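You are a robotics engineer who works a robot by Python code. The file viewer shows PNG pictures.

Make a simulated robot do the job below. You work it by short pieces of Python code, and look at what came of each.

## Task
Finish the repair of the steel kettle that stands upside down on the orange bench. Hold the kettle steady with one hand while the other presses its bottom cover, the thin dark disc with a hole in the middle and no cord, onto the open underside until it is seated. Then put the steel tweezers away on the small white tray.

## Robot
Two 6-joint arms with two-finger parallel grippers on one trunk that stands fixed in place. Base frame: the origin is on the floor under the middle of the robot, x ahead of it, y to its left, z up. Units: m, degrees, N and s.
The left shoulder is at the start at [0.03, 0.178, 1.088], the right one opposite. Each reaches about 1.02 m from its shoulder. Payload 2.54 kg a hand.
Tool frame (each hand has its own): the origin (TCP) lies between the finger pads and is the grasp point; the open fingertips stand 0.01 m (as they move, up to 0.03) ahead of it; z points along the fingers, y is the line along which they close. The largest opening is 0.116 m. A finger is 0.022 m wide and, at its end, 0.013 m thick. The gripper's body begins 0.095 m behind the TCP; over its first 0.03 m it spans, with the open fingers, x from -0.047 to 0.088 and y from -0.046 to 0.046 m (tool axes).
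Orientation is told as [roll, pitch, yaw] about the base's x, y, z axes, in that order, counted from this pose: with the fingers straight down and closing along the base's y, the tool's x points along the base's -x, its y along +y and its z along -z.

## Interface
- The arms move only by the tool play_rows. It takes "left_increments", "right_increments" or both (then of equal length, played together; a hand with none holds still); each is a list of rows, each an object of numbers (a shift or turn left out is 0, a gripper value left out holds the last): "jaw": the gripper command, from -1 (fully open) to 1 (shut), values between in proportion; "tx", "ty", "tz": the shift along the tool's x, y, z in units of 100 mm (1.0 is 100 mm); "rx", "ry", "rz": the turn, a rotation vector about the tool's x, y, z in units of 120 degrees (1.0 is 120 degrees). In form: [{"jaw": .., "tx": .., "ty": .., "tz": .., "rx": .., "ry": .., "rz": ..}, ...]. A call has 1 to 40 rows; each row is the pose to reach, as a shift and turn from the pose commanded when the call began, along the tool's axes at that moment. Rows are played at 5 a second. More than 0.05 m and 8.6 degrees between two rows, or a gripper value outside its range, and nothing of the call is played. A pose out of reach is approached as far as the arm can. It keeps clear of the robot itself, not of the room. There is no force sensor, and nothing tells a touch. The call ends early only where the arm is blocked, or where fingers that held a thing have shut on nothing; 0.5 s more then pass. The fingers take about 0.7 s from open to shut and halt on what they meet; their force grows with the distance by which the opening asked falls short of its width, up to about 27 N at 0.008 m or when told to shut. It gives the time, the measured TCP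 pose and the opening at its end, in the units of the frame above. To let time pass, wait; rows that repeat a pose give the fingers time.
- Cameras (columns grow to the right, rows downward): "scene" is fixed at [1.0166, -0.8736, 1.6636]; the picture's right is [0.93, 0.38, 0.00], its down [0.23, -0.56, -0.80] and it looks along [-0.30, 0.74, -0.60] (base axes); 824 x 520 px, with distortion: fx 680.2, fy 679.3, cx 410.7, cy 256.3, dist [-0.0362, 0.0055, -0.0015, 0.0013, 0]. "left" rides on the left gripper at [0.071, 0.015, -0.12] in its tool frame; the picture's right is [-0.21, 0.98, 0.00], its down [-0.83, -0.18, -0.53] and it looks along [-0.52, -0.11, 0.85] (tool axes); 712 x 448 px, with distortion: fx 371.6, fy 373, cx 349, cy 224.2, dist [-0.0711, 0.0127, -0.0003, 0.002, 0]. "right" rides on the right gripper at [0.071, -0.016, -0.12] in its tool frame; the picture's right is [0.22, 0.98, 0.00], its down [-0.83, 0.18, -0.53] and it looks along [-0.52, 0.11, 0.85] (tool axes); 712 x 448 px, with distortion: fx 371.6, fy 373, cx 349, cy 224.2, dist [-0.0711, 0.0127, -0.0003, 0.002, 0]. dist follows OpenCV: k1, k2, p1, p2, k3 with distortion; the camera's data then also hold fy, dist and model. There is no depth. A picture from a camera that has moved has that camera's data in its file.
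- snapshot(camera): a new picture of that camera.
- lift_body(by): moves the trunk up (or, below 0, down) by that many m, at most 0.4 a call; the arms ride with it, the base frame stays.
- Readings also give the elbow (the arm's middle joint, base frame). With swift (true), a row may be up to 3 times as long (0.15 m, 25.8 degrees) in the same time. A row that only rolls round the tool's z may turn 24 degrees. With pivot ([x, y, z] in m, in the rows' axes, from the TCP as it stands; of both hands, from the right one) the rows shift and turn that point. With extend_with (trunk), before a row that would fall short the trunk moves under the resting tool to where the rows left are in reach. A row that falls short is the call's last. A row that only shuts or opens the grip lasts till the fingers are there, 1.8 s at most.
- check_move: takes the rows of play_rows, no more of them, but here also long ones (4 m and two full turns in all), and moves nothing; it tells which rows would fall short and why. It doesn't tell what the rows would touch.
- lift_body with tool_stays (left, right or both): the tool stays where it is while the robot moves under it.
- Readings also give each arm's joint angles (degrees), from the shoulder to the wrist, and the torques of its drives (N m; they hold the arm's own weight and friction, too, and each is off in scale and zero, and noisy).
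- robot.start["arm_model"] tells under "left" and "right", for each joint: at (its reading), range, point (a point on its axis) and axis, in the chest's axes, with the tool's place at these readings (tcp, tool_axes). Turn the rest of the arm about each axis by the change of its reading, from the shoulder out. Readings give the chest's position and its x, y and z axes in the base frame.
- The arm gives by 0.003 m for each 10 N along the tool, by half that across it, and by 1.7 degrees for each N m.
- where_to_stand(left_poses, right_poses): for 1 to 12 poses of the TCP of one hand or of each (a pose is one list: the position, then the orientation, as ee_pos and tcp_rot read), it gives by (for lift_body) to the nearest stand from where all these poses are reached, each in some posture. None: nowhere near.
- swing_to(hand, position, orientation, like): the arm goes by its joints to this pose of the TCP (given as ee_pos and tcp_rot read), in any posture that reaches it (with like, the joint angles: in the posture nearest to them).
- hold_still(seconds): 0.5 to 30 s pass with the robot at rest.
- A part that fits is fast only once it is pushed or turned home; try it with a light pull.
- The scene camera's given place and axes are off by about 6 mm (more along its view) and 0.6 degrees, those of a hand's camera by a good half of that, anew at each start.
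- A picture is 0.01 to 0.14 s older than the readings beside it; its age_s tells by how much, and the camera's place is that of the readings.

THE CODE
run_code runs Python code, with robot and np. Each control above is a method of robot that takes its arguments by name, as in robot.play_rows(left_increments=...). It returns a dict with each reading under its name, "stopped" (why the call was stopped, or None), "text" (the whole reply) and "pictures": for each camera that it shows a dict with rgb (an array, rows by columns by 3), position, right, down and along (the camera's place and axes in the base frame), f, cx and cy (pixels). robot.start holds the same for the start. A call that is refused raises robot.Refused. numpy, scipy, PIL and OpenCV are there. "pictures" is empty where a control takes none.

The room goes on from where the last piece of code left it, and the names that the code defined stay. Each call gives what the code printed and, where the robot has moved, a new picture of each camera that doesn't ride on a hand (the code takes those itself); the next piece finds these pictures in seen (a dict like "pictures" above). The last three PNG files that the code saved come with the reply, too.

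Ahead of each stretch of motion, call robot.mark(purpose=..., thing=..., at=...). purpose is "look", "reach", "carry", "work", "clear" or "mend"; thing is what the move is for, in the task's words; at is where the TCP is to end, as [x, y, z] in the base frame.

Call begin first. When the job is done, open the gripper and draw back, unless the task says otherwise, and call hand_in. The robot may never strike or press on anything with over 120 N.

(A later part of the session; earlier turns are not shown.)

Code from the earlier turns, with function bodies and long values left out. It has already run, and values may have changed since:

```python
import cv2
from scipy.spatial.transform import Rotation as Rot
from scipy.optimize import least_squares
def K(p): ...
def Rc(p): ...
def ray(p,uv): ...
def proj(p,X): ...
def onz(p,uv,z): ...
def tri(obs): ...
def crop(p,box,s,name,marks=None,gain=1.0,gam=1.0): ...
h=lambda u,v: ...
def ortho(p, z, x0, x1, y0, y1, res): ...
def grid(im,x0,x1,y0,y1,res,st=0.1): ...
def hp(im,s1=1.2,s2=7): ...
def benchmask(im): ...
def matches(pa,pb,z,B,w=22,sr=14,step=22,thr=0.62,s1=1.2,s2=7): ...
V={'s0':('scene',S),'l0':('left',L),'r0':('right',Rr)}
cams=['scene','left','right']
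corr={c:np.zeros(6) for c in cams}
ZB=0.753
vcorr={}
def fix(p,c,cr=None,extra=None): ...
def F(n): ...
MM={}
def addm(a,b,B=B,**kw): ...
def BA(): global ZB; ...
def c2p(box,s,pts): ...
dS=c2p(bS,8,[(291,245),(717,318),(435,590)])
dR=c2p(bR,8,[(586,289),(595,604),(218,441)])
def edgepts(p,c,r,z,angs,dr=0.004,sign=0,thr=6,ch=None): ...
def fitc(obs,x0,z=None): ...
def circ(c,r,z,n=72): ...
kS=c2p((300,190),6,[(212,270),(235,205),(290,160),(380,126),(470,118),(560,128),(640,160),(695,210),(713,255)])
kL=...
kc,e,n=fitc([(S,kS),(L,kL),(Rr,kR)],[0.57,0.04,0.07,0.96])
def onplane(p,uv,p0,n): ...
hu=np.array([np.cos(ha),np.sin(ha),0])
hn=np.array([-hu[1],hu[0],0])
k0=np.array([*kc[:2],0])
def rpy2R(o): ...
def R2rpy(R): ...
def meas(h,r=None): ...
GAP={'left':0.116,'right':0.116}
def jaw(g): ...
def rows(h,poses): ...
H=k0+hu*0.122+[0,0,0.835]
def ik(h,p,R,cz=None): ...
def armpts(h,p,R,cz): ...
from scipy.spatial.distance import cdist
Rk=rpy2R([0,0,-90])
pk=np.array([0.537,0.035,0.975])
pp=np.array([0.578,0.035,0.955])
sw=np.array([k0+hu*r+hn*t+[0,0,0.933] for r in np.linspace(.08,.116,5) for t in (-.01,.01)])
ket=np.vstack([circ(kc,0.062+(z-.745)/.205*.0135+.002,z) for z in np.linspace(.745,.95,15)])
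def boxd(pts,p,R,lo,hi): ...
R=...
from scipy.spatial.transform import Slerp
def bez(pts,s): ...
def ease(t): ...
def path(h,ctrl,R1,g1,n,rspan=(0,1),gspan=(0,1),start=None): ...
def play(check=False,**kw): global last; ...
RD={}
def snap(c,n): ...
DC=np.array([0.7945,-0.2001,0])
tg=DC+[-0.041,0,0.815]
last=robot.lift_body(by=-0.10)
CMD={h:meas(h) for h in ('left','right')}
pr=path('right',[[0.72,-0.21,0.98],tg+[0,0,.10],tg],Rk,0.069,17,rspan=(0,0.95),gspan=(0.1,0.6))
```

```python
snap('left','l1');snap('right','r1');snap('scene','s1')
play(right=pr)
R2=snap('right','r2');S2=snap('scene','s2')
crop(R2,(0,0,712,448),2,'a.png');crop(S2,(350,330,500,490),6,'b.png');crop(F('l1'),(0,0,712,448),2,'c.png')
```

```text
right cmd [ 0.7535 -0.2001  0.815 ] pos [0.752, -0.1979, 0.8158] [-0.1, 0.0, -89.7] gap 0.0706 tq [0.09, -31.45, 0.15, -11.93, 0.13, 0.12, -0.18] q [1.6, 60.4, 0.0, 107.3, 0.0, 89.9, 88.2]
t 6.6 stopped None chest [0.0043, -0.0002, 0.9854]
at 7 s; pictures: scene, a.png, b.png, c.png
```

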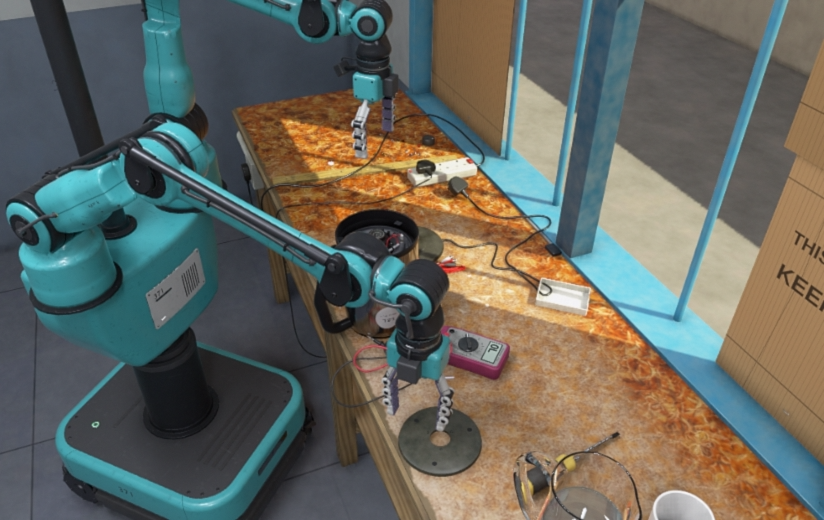

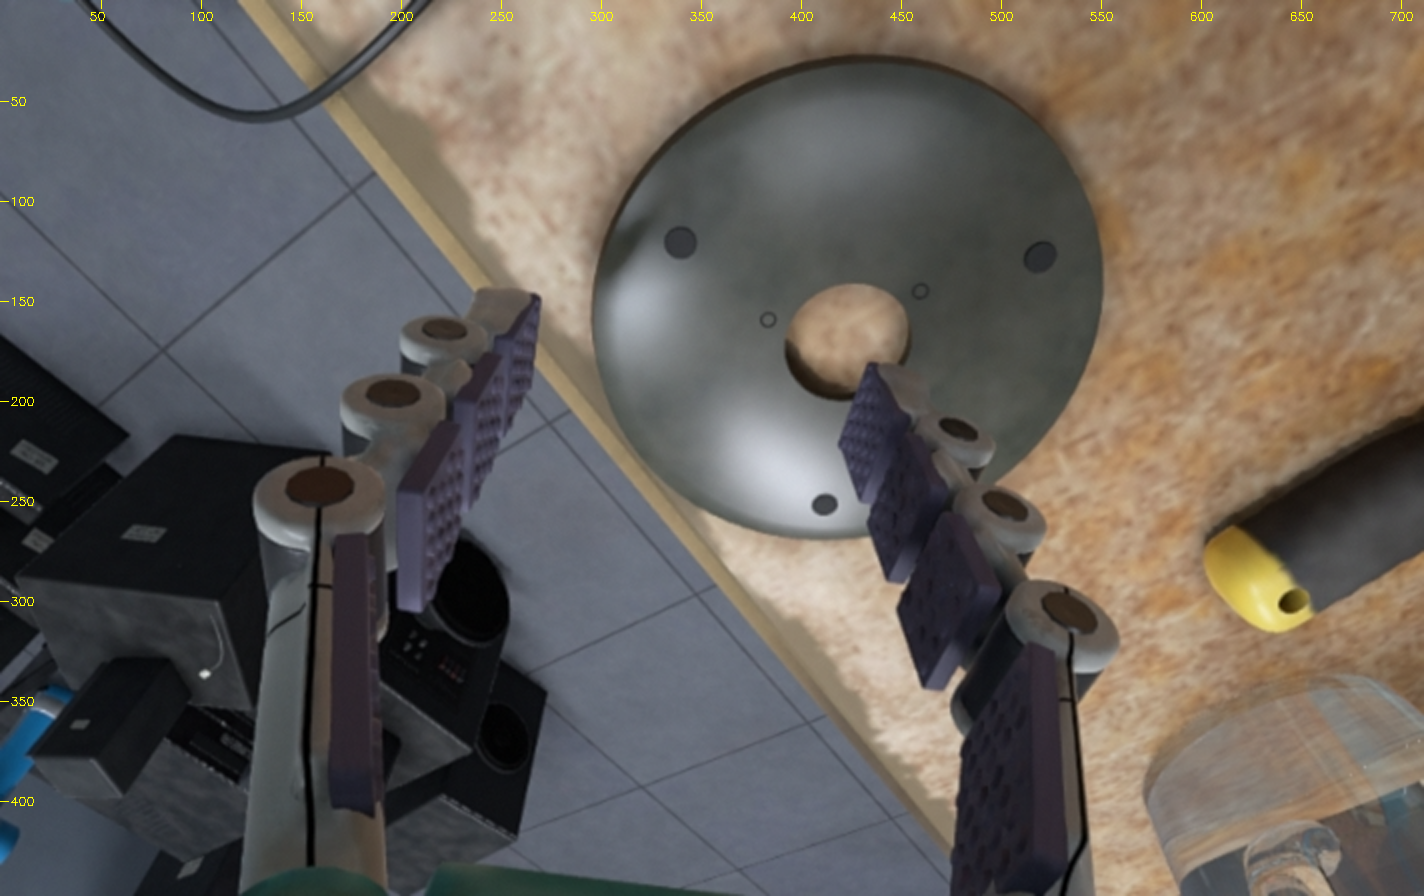

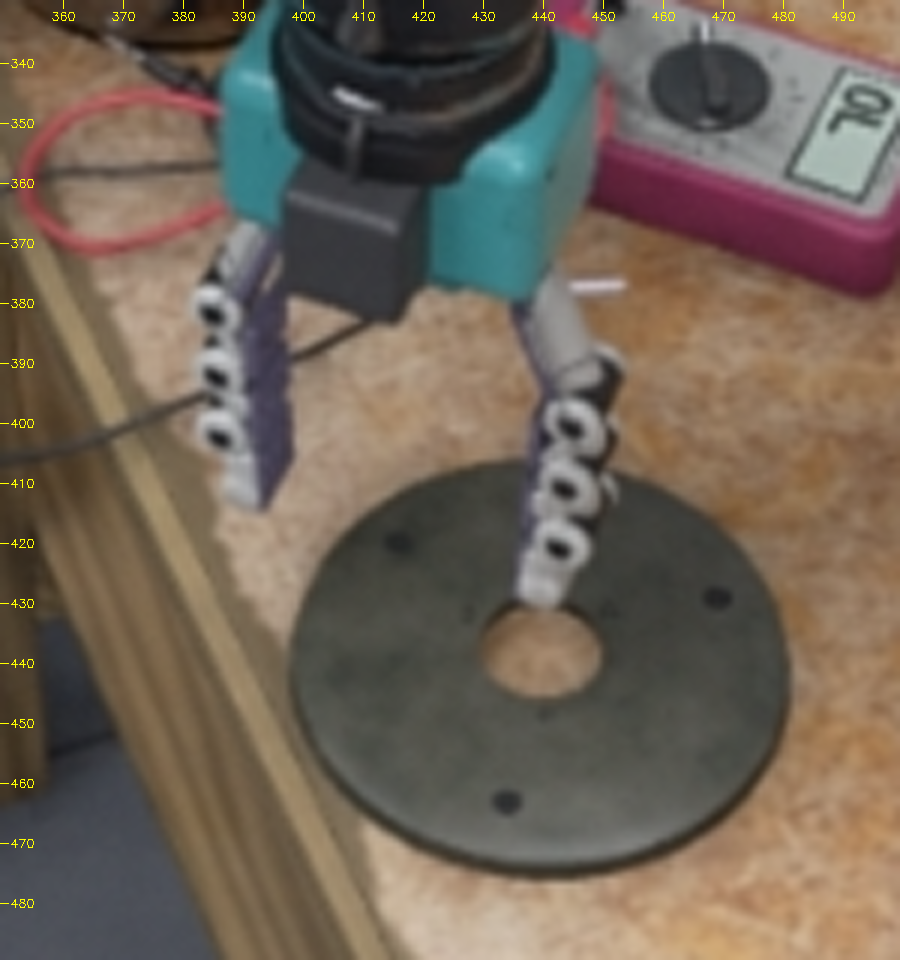

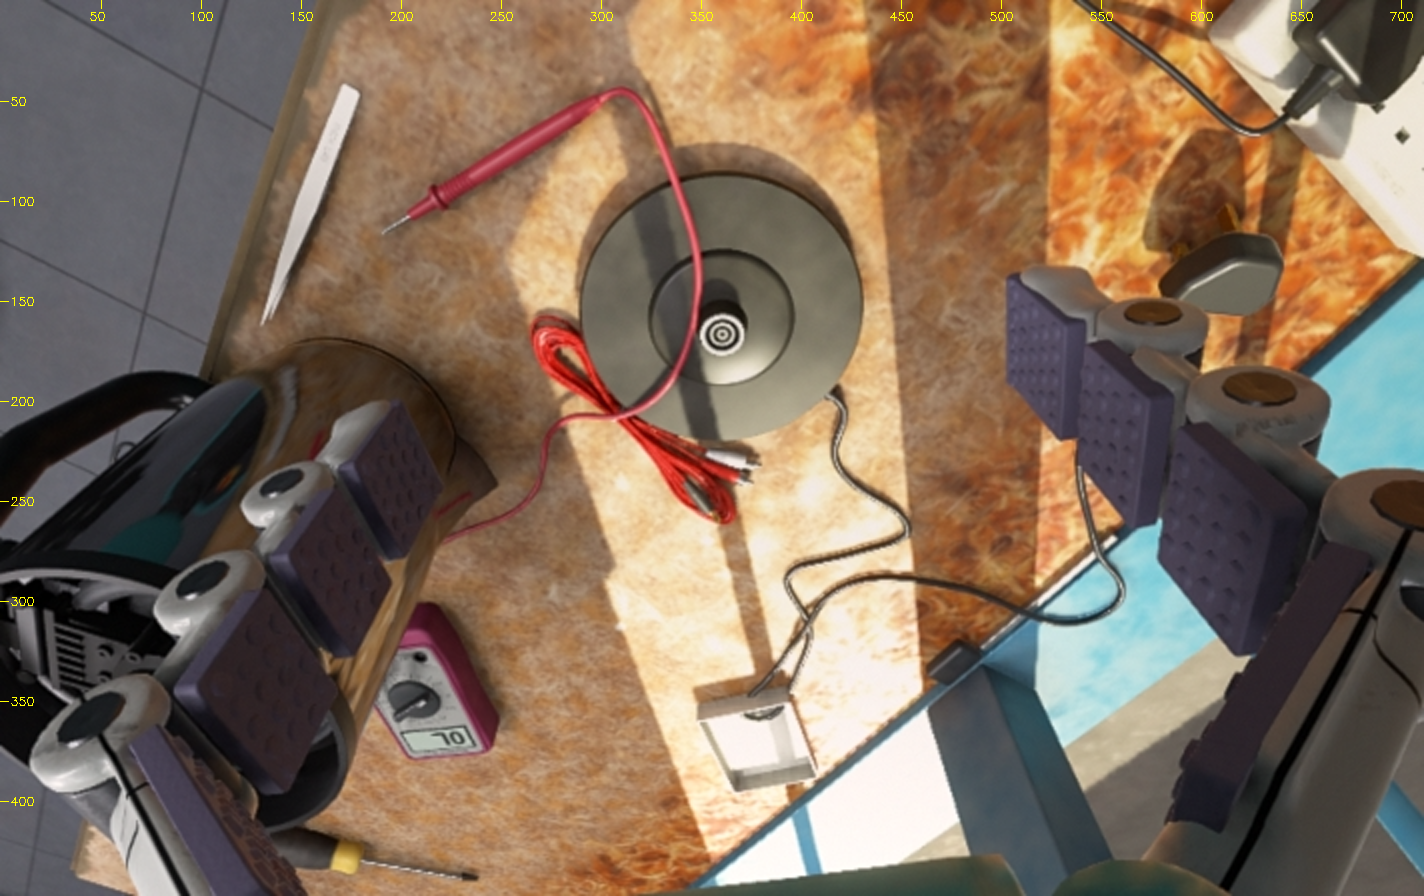

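```python
import inspect
SP,SR=0.0009,0.12
def BA():
    global ZB
    hv=[n for n in V if V[n][0]!='scene' and any(n in k for k in MM)]
    def unpack(x):
        return {c:x[6*i:6*i+6] for i,c in enumerate(cams)},x[18],{n:x[19+6*i:25+6*i] for i,n in enumerate(hv)}
    NR={k:(ray(V[k[0]][1],v[0])@Rc(V[k[0]][1]),ray(V[k[1]][1],v[1])@Rc(V[k[1]][1])) for k,v in MM.items()}
    used=set(sum([list(k) for k in MM],[])); R_={n:Rc(V[n][1]) for n in used}
    def res(x):
        cr,z,vc=unpack(x); r=[]; PO={}
        for n in used:
            c=cr[V[n][0]]+vc.get(n,0); PO[n]=(V[n][1]['position']+R_[n]@c[:3],R_[n]@Rot.from_rotvec(c[3:]).as_matrix())
        def oz(n,d):
            o,R=PO[n]; d=d@R.T; return (o+d*((z-o[2])/d[:,2])[:,None])[:,:2]
        for (a,b),(ua,ub) in NR.items():
            d=((oz(a,ua)-oz(b,ub))/0.0003).ravel()
            d=np.sign(d)*np.sqrt(np.log1p(d*d))
            r.append(d*min(1,np.sqrt(40/len(ua))))
        for c in cams:
            s=1 if c=='scene' else 0.55
            r.append(cr[c][:3]/(np.array([.004,.004,.007])*s)); r.append(cr[c][3:]/np.radians(0.45*s))
        for n in hv:
            r.append(vc[n][:3]/SP); r.append(vc[n][3:]/np.radians(SR))
        return np.concatenate(r)
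    x0=np.concatenate([corr[c] for c in cams]+[[ZB]]+[vcorr.get(n,np.zeros(6)) for n in hv])
    s=least_squares(res,x0,x_scale=0.001)
    cr,ZB,vc=unpack(s.x); corr.update(cr); vcorr.update(vc)
    sd=np.sqrt(np.diag(np.linalg.inv(s.jac.T@s.jac)))
    print('ZB',ZB,'+-',sd[18],'cost',s.cost)
    for i,c in enumerate(cams): print(c,corr[c][:3]*1000,np.degrees(corr[c][3:]),'sd',sd[6*i:6*i+3]*1000)
    for n in hv: print(n,Rc(V[n][1])@vcorr[n][:3]*1000,np.degrees(vcorr[n][3:]))
    print([(a,b,round(float(np.median(np.linalg.norm(onz(F(a),ua,ZB)-onz(F(b),ub,ZB),axis=1))*1000),2)) for (a,b),(ua,ub) in MM.items()])
B2=(0.62,1.0,-0.45,-0.05,0.001)
for it in range(2):
    addm('s0','l1',thr=0.8);addm('l0','l1',thr=0.8);addm('s0','r1',thr=0.8);addm('r1','l1',thr=0.8)
    addm('s0','r2',B=B2,w=14,sr=9,step=10,thr=0.75,s1=1.5);addm('r0','r2',B=B2,w=14,sr=9,step=10,thr=0.75,s1=1.5)
    BA()
S,L,Rr,R2=F('s0'),F('l0'),F('r0'),F('r2');S2=F('s2')
d2=c2p((0,0),2,[(680.5,242.5),(1040,257),(824.5,504.5)])
for a,b,c in zip(dS,dR,d2): print(tri([(S,a),(Rr,b),(R2,c)]))
crop(R2,(190,130,490,270),5,'a.png',gam=0.7);crop(S2,(370,365,470,445),12,'b.png')
```

```text
s0 l1 167 [ 0.0008 -1.3274  0.    ]
l0 l1 199 [-0.0506 -1.0684  0.    ]
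s0 r1 87 [ 1.3696 -0.0553  0.    ]
r1 l1 63 [-1.2438 -1.4709  0.    ]
s0 r2 54 [-0.9077  3.6639  0.    ]
r0 r2 95 [-0.6917  3.2049  0.    ]
ZB 0.7469113468852856 +- 0.0022033957583523327 cost 87.89001575244788
scene [ 1.5241 -6.2488 15.6364] [-0.5773 -0.0629 -0.42  ] sd [1.7825 1.905  2.8178]
left [0.8646 2.9185 4.4779] [-0.0975  0.308  -0.1056] sd [1.6359 1.5441 2.1873]
right [-0.0615 -1.2546  0.7603] [ 0.1166 -0.1285  0.0047] sd [0.9062 1.2392 1.9033]
l0 [-0.5652  0.5025 -0.1867] [-0.0574 -0.0209 -0.0143]
r0 [ 0.4045  0.3425 -0.2288] [ 0.0007 -0.065   0.0116]
l1 [ 1.1241 -0.4787  0.2395] [ 0.0349  0.0931 -0.0105]
r1 [-0.9043 -0.4036  1.2418] [ 0.0292  0.0118 -0.0397]
r2 [ 0.0206 -0.3552 -1.156 ] [-0.0025  0.0232  0.0291]
[('s0', 'l0', 0.14), ('s0', 'r0', 0.11), ('l0', 'r0', 0.13), ('s0', 'l1', 0.11), ('l0', 'l1', 0.07), ('s0', 'r1', 0.08), ('r1', 'l1', 0.09), ('s0', 'r2', 0.17), ('r0', 'r2', 0.22)]
s0 l1 166 [ 0.0049 -0.0022  0.    ]
l0 l1 198 [ 0.0034 -0.0002  0.    ]
s0 r1 84 [-0.0132 -0.0101  0.    ]
r1 l1 64 [-0.0193  0.0011  0.    ]
s0 r2 56 [0.0158 0.0168 0.    ]
r0 r2 100 [-0.0178  0.0078  0.    ]
ZB 0.7469000576420322 +- 0.0022037893512879955 cost 94.60508767068715
scene [ 1.4405 -6.2168 15.6061] [-0.5753 -0.0598 -0.4211] sd [1.7823 1.8992 2.817 ]
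left [0.906  2.8977 4.4236] [-0.0964  0.3074 -0.1046] sd [1.6354 1.5425 2.1866]
right [-0.0439 -1.2777  0.7085] [ 0.1145 -0.1331  0.0003] sd [0.903  1.2379 1.9015]
l0 [-0.5655  0.4894 -0.1809] [-0.0571 -0.0197 -0.0139]
r0 [ 0.409   0.325  -0.2631] [ 0.0018 -0.0583  0.0175]
l1 [ 1.1214 -0.4578  0.2344] [ 0.0349  0.0917 -0.0107]
r1 [-0.9118 -0.3935  1.2281] [ 0.0314  0.015  -0.0351]
r2 [ 0.0299 -0.3527 -1.1077] [-0.0062  0.0122  0.0176]
[('s0', 'l0', 0.14), ('s0', 'r0', 0.11), ('l0', 'r0', 0.13), ('s0', 'l1', 0.12), ('l0', 'l1', 0.07), ('s0', 'r1', 0.07), ('r1', 'l1', 0.09), ('s0', 'r2', 0.18), ('r0', 'r2', 0.22)]
(array([ 0.7447, -0.1799,  0.7553]), [array([0., 0.]), array([ 0.1, -0. ]), array([-0. ,  0.3])])
(array([ 0.8326, -0.1636,  0.7553]), [array([0., 0.]), array([0.2, 0. ]), array([-0.2,  0.4])])
(array([ 0.8028, -0.2477,  0.7551]), [array([0. , 0.1]), array([0.1, 0.1]), array([-0.2,  0. ])])
at 7 s; pictures: a.png, b.png
```

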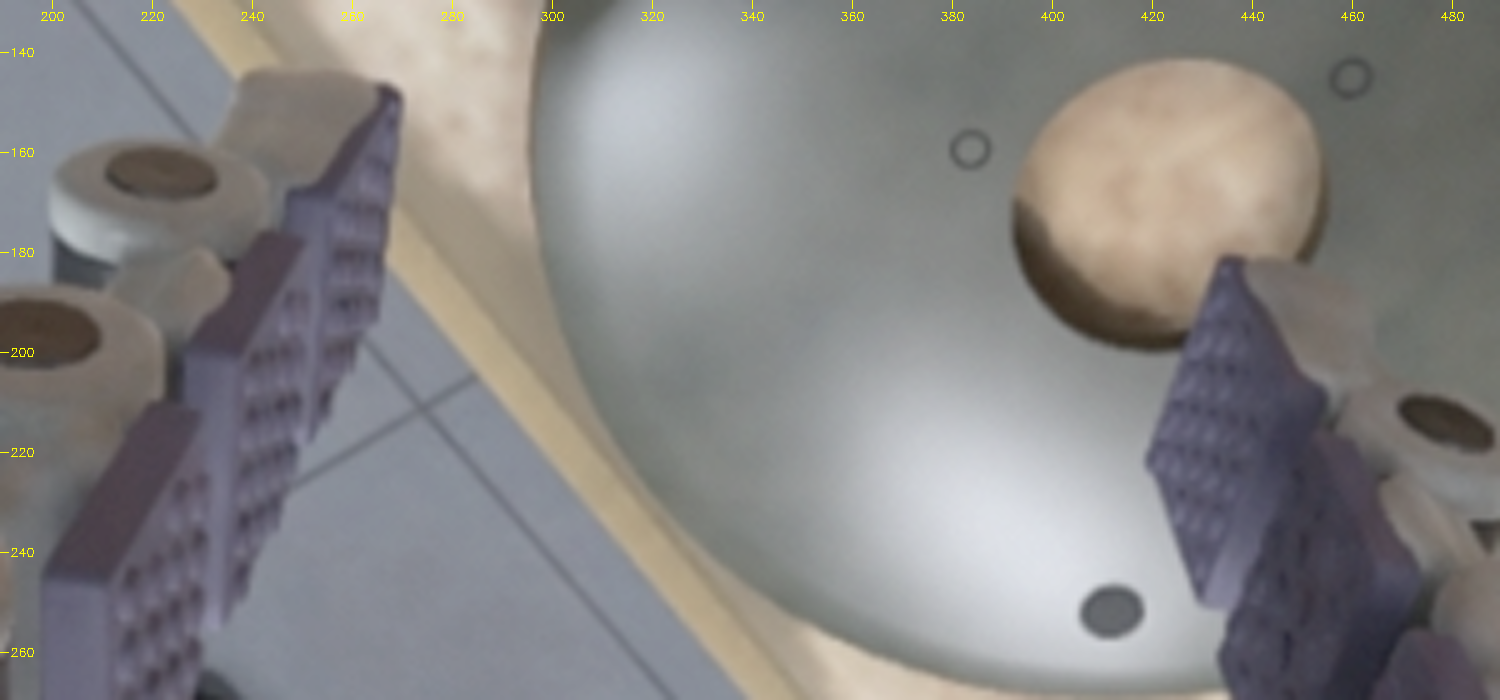

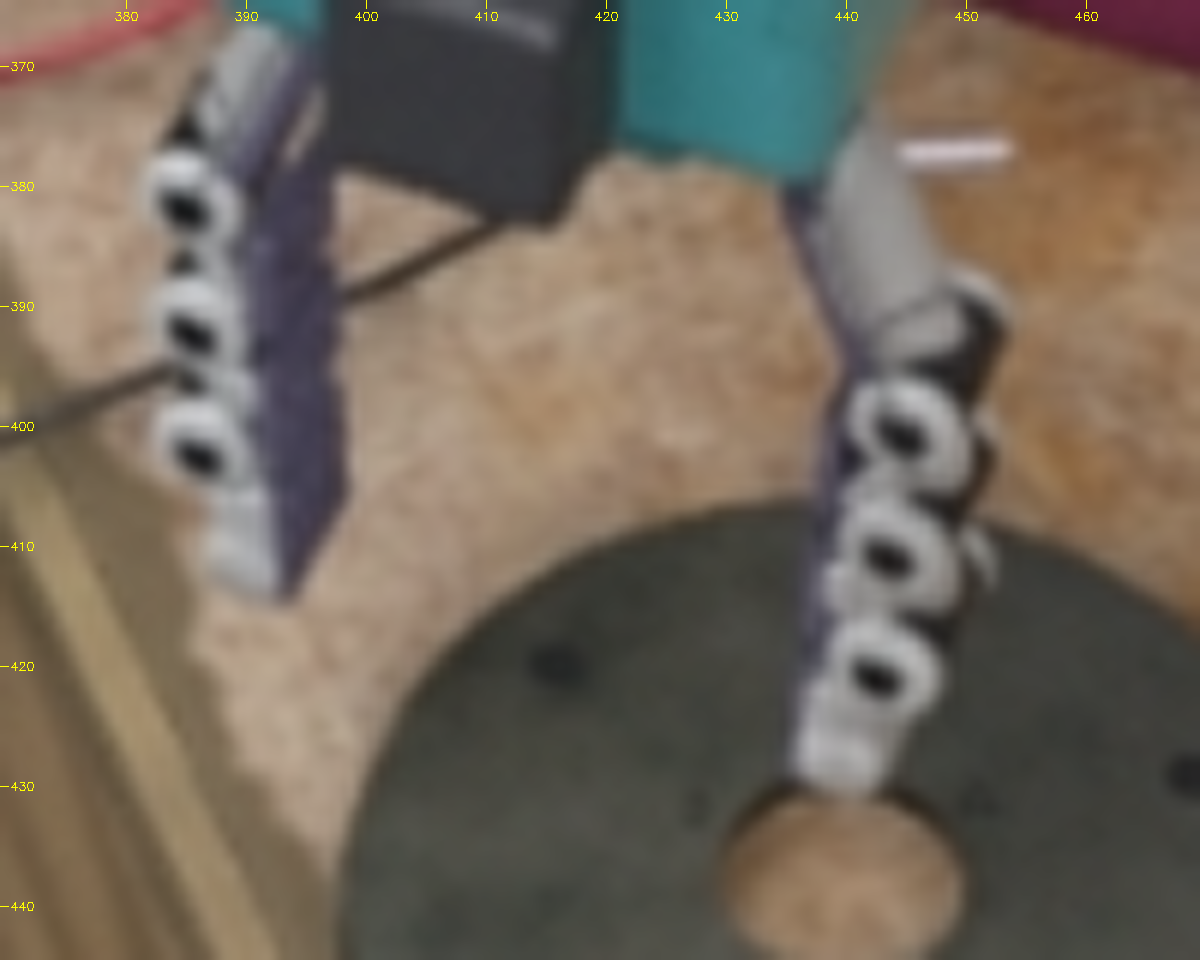

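```python
def toolpose(n):
    c,p=V[n]; r=RD[n]; t,R=meas(c,r)
    a=fix(p,c); b=F(n); dR=Rc(b)@Rc(a).T
    return b['position']+dR@(t-a['position']),dR@R
t2,Rt2=toolpose('r2'); print(t2,R2rpy(Rt2))
for a,b in (((402,92),(350,492)),((378,322),(294,603))):
    X,e=tri([(R2,c2p((190,130),5,[a])[0]),(S2,c2p((370,365),12,[b])[0])]); print(X,e,(X-t2)@Rt2)
for a,sg in (((402,92),-1),((378,322),-1),((1222,257),1),((1146,464),1)):
    X=onplane(R2,c2p((190,130),5,[a])[0],t2+Rt2[:,1]*sg*0.0353,Rt2[:,1]); print((X-t2)@Rt2,X)
# open fingers, from r0
RD['r0']=robot.start;RD['l0']=robot.start
t0,Rt0=toolpose('r0')
for a,sg in (((405,303),-1),((404,404),-1),((992,420),1),((949,506),1)):
    X=onplane(Rr,c2p((0,0),2,[a])[0],t0+Rt0[:,1]*sg*0.058,Rt0[:,1]); print('open',(X-t0)@Rt0)
D=np.array([tri([(S,a),(Rr,b),(R2,c)])[0] for a,b,c in zip(dS,dR,d2)]);dc=D.mean(0);print(dc)
e=edgepts(R2,dc,0.069,ZB,np.arange(75,165,4),dr=0.002,sign=1); print('bottom r',np.linalg.norm(onz(R2,e,ZB)[:,:2]-dc[:2],axis=1).mean())
e=edgepts(R2,dc,0.069,ZB+.004,np.r_[-50:50:4,-170:-95:4],dr=0.003,sign=1)
for dz in (.003,.004,.005,.006,.008): print(dz,fitc([(R2,e)],[*dc[:2],.069],z=ZB+dz))
e=edgepts(R2,dc,0.017,dc[2],np.r_[50:190:6],dr=0.003,sign=-1)
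for dz in (.006,.008,.009,.01): print('hole',dz,fitc([(R2,e)],[*dc[:2],.017],z=ZB+dz))
kc,e,n=fitc([(S,kS),(L,kL)],kc);print(kc,e)
```

```text
[ 0.7521 -0.1983  0.8147] [ -0.0794  -0.002  -89.7084]
[ 0.7172 -0.1874  0.7879] [array([-0.5,  0. ]), array([0.1, 0. ])] [ 0.011  -0.0348  0.0268]
[ 0.7179 -0.2087  0.7889] [array([ 0.3, -0. ]), array([-0.1, -0. ])] [-0.0103 -0.0342  0.0258]
[ 0.0089 -0.0353  0.032 ] [ 0.7167 -0.1895  0.7827]
[-0.0143 -0.0353  0.0328] [ 0.7168 -0.2127  0.7819]
[0.0132 0.0353 0.0217] [ 0.7873 -0.1849  0.7929]
[-0.0078  0.0353  0.0217] [ 0.7874 -0.2058  0.793 ]
open [ 0.0113 -0.058   0.0081]
open [-0.0103 -0.058   0.0084]
open [0.0106 0.058  0.0102]
open [-0.0116  0.058   0.0105]
[ 0.7934 -0.1971  0.7552]
bottom r 0.06858260855771225
0.003 (array([ 0.7942, -0.198 ,  0.0683]), np.float64(0.09323930253110624), 41)
0.004 (array([ 0.7939, -0.1976,  0.068 ]), np.float64(0.09306216205078044), 41)
0.005 (array([ 0.7936, -0.1972,  0.0676]), np.float64(0.09288374400961974), 41)
0.006 (array([ 0.7933, -0.1968,  0.0672]), np.float64(0.09270396509304668), 41)
0.008 (array([ 0.7927, -0.196 ,  0.0665]), np.float64(0.0923403731725031), 41)
hole 0.006 (array([ 0.7938, -0.1961,  0.0156]), np.float64(0.22485059063750024), 24)
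hole 0.008 (array([ 0.7932, -0.1954,  0.0154]), np.float64(0.2230497508154145), 24)
hole 0.009 (array([ 0.7929, -0.195 ,  0.0154]), np.float64(0.22214764853108715), 24)
hole 0.01 (array([ 0.7926, -0.1946,  0.0153]), np.float64(0.22124443554743992), 24)
[0.5779 0.0367 0.0749 0.9507] 0.491092234506052
at 7 s; pictures: none, as the robot has not moved
```

```python
g=CMD['right'][0]+[-0.0002,0.0006,-0.0378]
robot.mark(purpose='reach',thing='bottom cover',at=g.tolist())
play(right=path('right',[g],None,0.0655,5,gspan=(0,0.2)))
R3=snap('right','r3');S3=snap('scene','s3')
crop(R3,(0,0,712,448),2,'a.png');crop(S3,(380,390,490,480),10,'b.png')
```

```text
right cmd [ 0.7533 -0.1995  0.7772] pos [0.7518, -0.198, 0.7782] [-0.2, 0.0, -89.7] gap 0.0653 tq [-0.48, -31.73, 0.25, -11.23, 0.13, 0.06, -0.11] q [1.6, 63.2, 0.0, 111.6, 0.0, 90.0, 88.2]
t 8.0 stopped None chest [0.0044, -0.0003, 0.9854]
at 8 s; pictures: scene, a.png, b.png
```

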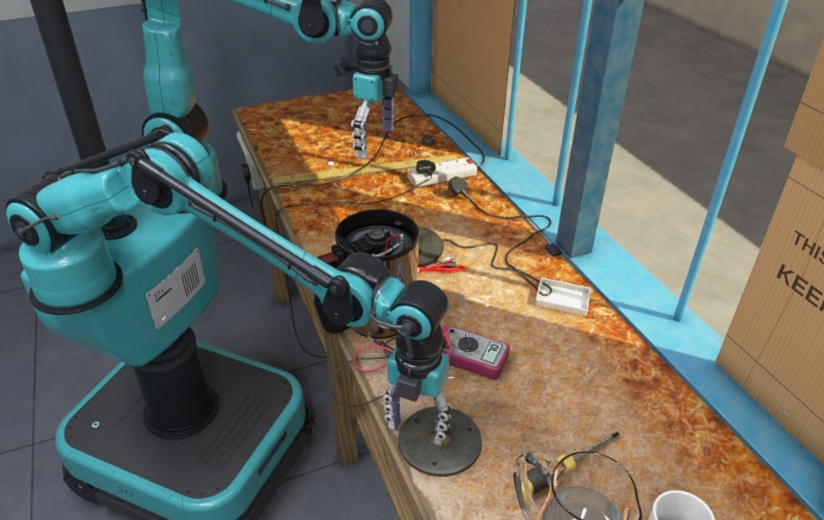

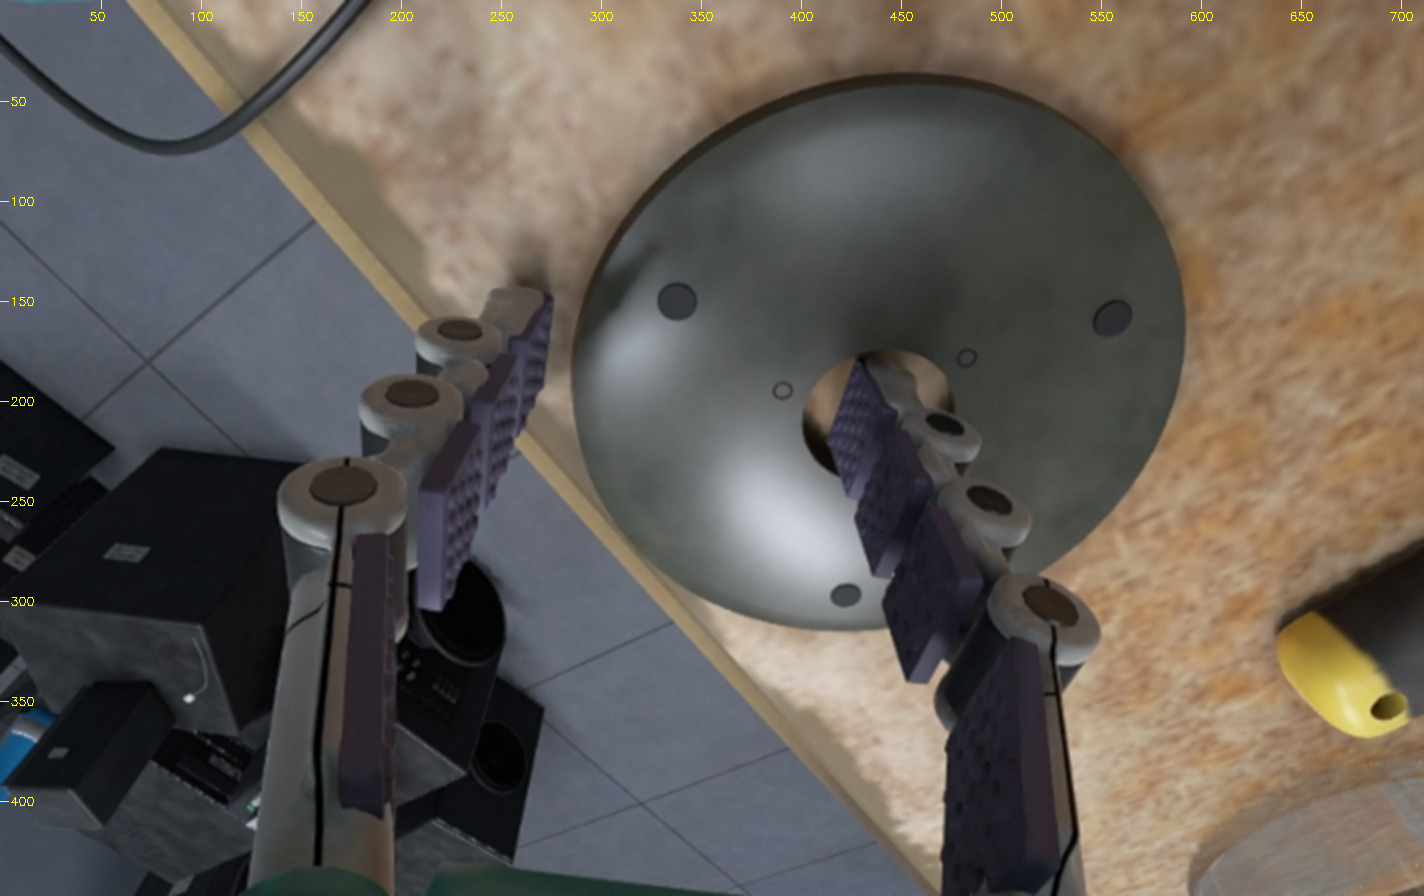

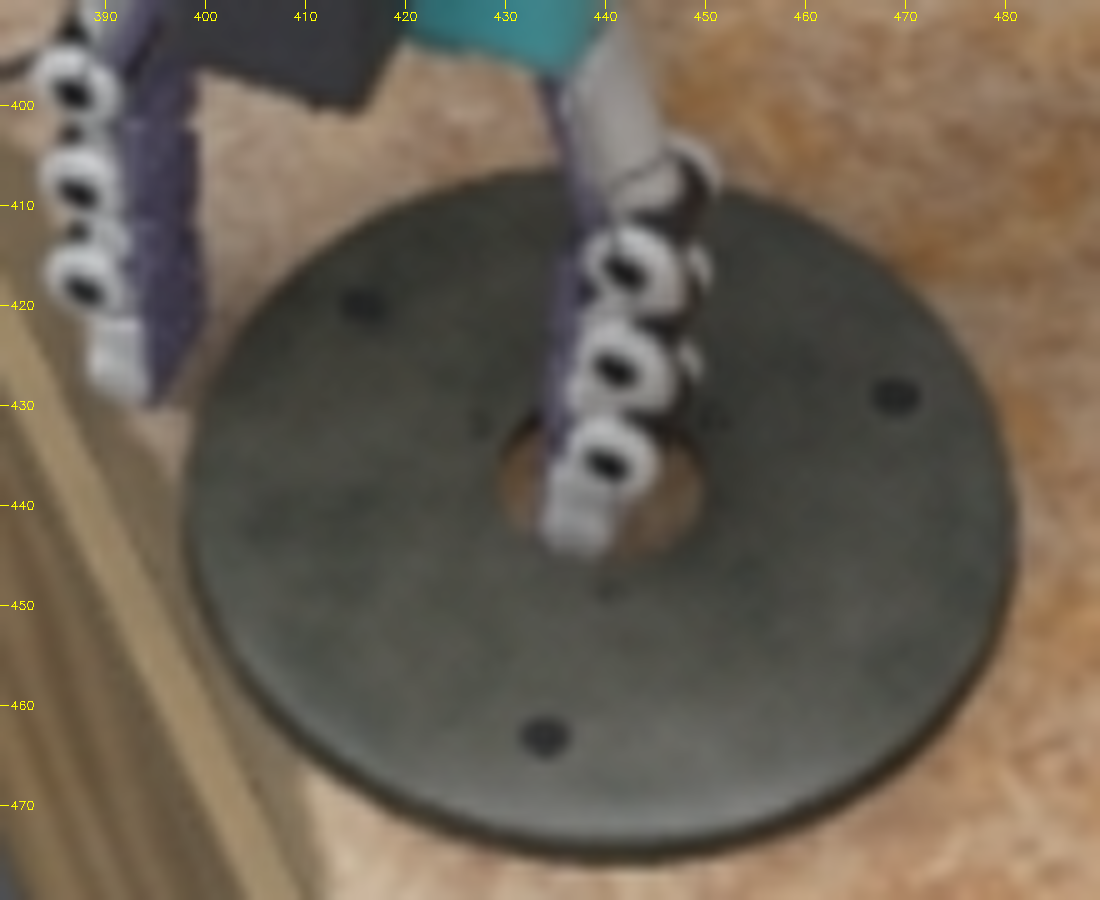

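```python
def dot(p,uv,rad):
    # subpixel centre of a dark round mark by radial edges + ellipse fit
    g=p['rgb'].astype(np.float32).mean(2); c=np.array(uv,float)
    from scipy.ndimage import gaussian_filter1d
    for it in range(3):
        pts=[]
        for a in np.linspace(0,2*np.pi,36,endpoint=False):
            rs=np.linspace(rad*0.55,rad*1.5,60); q=c+np.outer(rs,[np.cos(a),np.sin(a)])
            v=cv2.remap(g,q[None,:,0].astype(np.float32),q[None,:,1].astype(np.float32),cv2.INTER_CUBIC)[0]
            pts.append(q[gaussian_filter1d(v.astype(float),3,order=1,mode='nearest').argmax()])
        c=np.array(cv2.fitEllipse(np.array(pts,np.float32))[0])
    return c
addm('r2','r3',B=(0.62,1.0,-0.45,-0.05,0.0005),w=20,sr=9,step=20,thr=0.8);addm('s0','r3',B=B2,w=14,sr=9,step=10,thr=0.75,s1=1.5);BA()
S,L,Rr,R2,R3,S3=F('s0'),F('l0'),F('r0'),F('r2'),F('r3'),F('s3')
t3,Rt3=toolpose('r3');print(t3)
for a,b in (((553,297),(208,322)),((541,412),(157,410))):
    X,e=tri([(R3,c2p((0,0),2,[a])[0]),(S3,c2p((380,390),10,[b])[0])]); print(X,X[2]-ZB,e,(X-t3)@Rt3)
d2=np.array([dot(R2,u,r) for u,r in zip(d2,(8,8,6))]); d3=np.array([dot(R3,u,r) for u,r in zip(c2p((0,0),2,[(677,301),(1113,318),(846,595)]),(9.5,9.5,6.7))])
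D=np.array([tri([(S,a),(Rr,b),(R2,c),(R3,d)])[0] for a,b,c,d in zip(dS,dR,d2,d3)]);print(D,D.mean(0))
for pp_,dd in ((R2,d2),(R3,d3)):
    X=onz(pp_,dd,D[:,2].mean());print(X.mean(0),np.linalg.norm(X-X.mean(0),axis=1))
```

```text
r2 r3 120 [-1.0356  1.5447  0.    ]
s0 r3 34 [-1.0857  1.5676  0.    ]
ZB 0.7470689337626708 +- 0.0021538781295878705 cost 115.55390509124976
scene [ 1.9075 -6.6916 16.5607] [-0.5859 -0.0764 -0.421 ] sd [1.6835 1.8711 2.607 ]
left [0.9547 2.8516 4.6585] [-0.1029  0.3151 -0.1136] sd [1.5437 1.5144 2.1576]
right [ 0.3821 -1.0536  0.9943] [ 0.1155 -0.1274  0.0207] sd [0.8308 1.2121 1.8539]
l0 [-0.5752  0.4956 -0.2323] [-0.0584 -0.0189 -0.0149]
r0 [ 0.3697  0.3333 -0.3261] [-0.0026 -0.0651 -0.0109]
l1 [ 1.1331 -0.456   0.2708] [ 0.0346  0.0928 -0.0118]
r1 [-0.9243 -0.3666  1.2125] [ 0.0262  0.0075 -0.0623]
r2 [-0.4526  0.3807 -0.9488] [-0.0091 -0.0025  0.0023]
r3 [ 0.5216 -0.8108 -0.0737] [0.0115 0.0303 0.0756]
[('s0', 'l0', 0.14), ('s0', 'r0', 0.12), ('l0', 'r0', 0.12), ('s0', 'l1', 0.12), ('l0', 'l1', 0.07), ('s0', 'r1', 0.07), ('r1', 'l1', 0.09), ('s0', 'r2', 0.2), ('r0', 'r2', 0.22), ('r2', 'r3', 0.04), ('s0', 'r3', 0.25)]
[ 0.7524 -0.1988  0.7781]
[ 0.7195 -0.1868  0.7477] 0.0006426621161873536 [array([ 0.3, -0. ]), array([-0.1, -0. ])] [ 0.0121 -0.0328  0.0305]
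[ 0.7208 -0.2113  0.754 ] 0.006890068446185782 [array([ 0.5, -0. ]), array([-0.1, -0. ])] [-0.0124 -0.0316  0.0242]
[[ 0.7448 -0.1794  0.7554]
 [ 0.8325 -0.163   0.7554]
 [ 0.8028 -0.2472  0.7554]] [ 0.7934 -0.1965  0.7554]
[ 0.7934 -0.1965  0.7554] [0.0516 0.0516 0.0516]
[ 0.7935 -0.1965  0.7554] [0.0515 0.0516 0.0516]
at 8 s; pictures: none, as the robot has not moved
```

```python
g=CMD['right'][0]+[0.0002,0.0015,-0.0013]
robot.mark(purpose='reach',thing='bottom cover',at=g.tolist())
play(right=[(g,Rk,0.0615),(g,Rk,0.056),(g,Rk,0.050),(g,Rk,0.044),(g,Rk,0.044)])
R4=snap('right','r4');S4=snap('scene','s4')
crop(R4,(0,0,712,448),2,'a.png');crop(S4,(380,390,490,480),10,'b.png')
```

```text
right cmd [ 0.7535 -0.198   0.7759] pos [0.7527, -0.1967, 0.7783] [0.0, -0.1, -89.9] gap 0.0549 tq [-1.69, -31.13, 0.28, -9.68, 0.53, 0.44, -0.1] q [1.5, 63.1, 0.0, 111.6, 0.0, 89.9, 88.4]
t 9.4 stopped None chest [0.004, -0.0003, 0.9855]
at 9 s; pictures: scene, a.png, b.png
```

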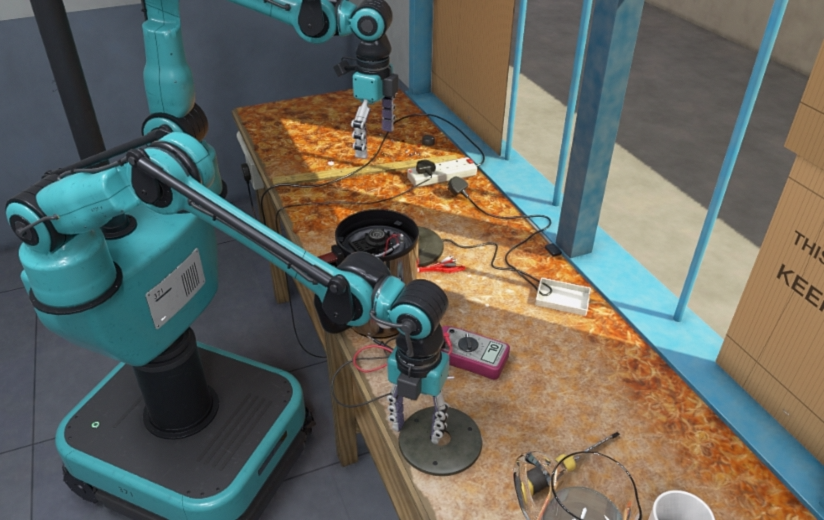

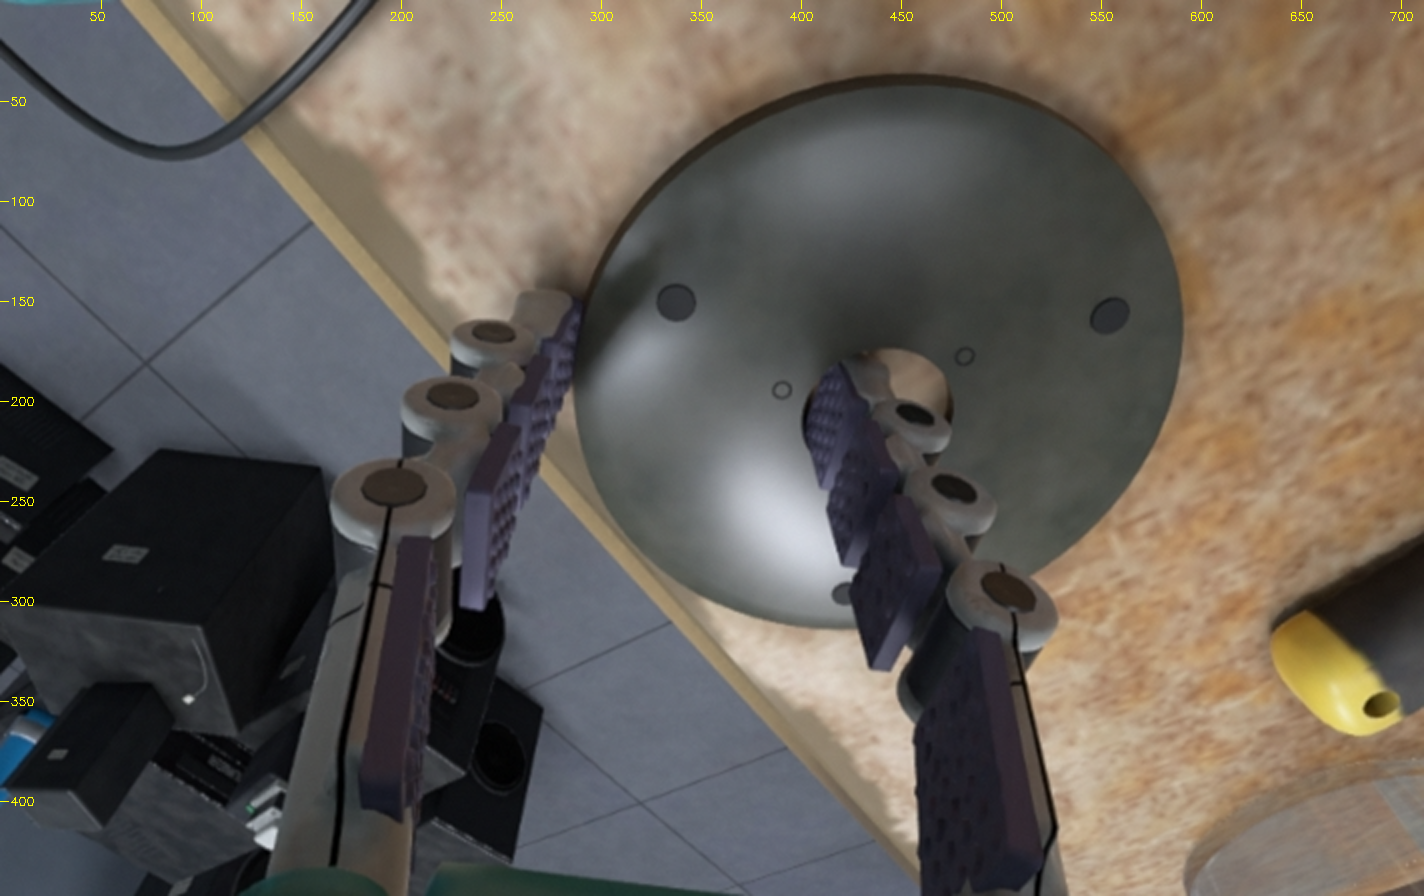

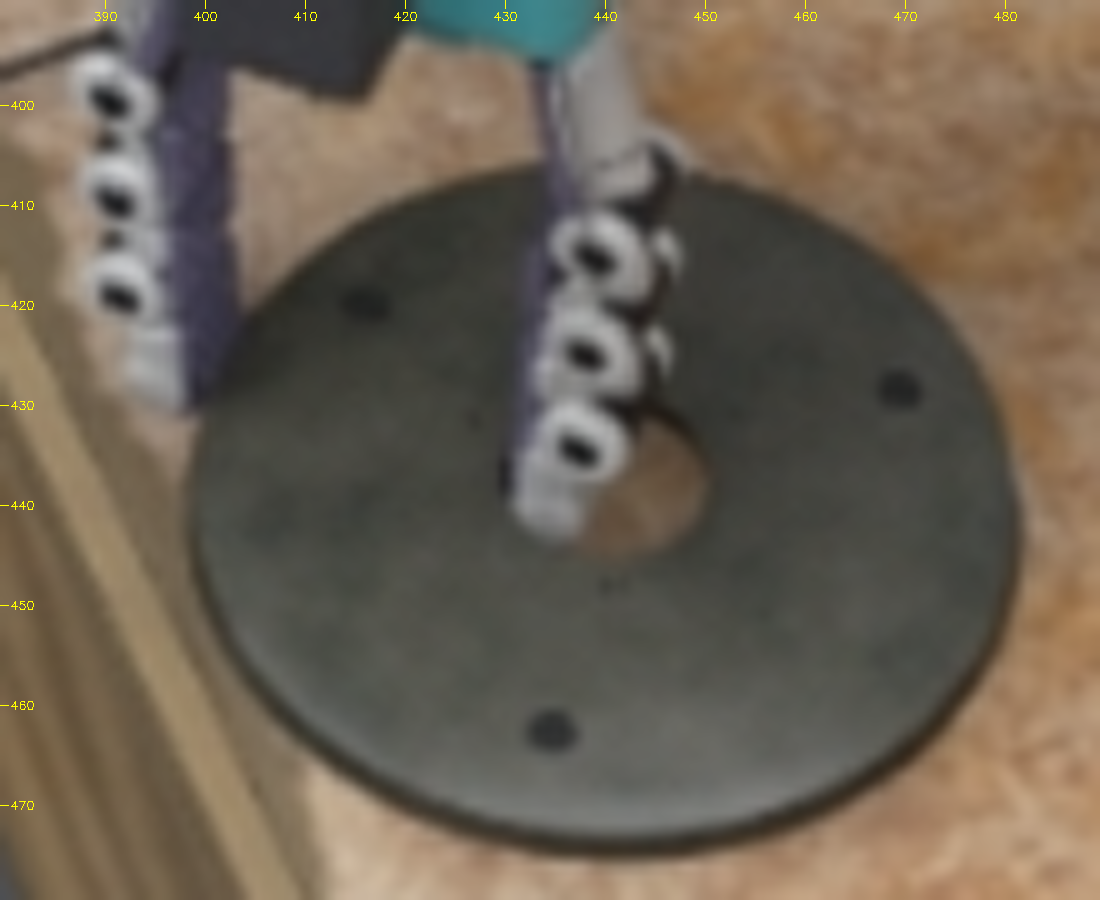

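```python
robot.mark(purpose='carry',thing='bottom cover',at=[0.537,0.037,0.982])
play(right=path('right',[CMD['right'][0]+[0,0,0.06]],None,None,5))
R5=snap('right','r5');S5=snap('scene','s5')
crop(R5,(0,0,712,448),2,'a.png');crop(S5,(380,365,490,455),10,'b.png')
for pp_ in (R4,R5): print([dot(pp_,u,9.5) for u in c2p((0,0),2,[(676,302),(1110,315)])])
```

```text
right cmd [ 0.7535 -0.198   0.8359] pos [0.7516, -0.1959, 0.8366] [-0.1, -0.1, -89.9] gap 0.0549 tq [-0.08, -32.25, 0.14, -12.43, 0.12, -0.03, -0.16] q [1.5, 59.1, 0.0, 104.8, 0.0, 89.9, 88.4]
t 10.9 stopped None chest [0.0043, -0.0002, 0.9854]
[array([337.6711, 150.8374]), array([554.4319, 157.4814])]
[array([337.6829, 150.8238]), array([554.4455, 157.493 ])]
at 11 s; pictures: scene, a.png, b.png
```

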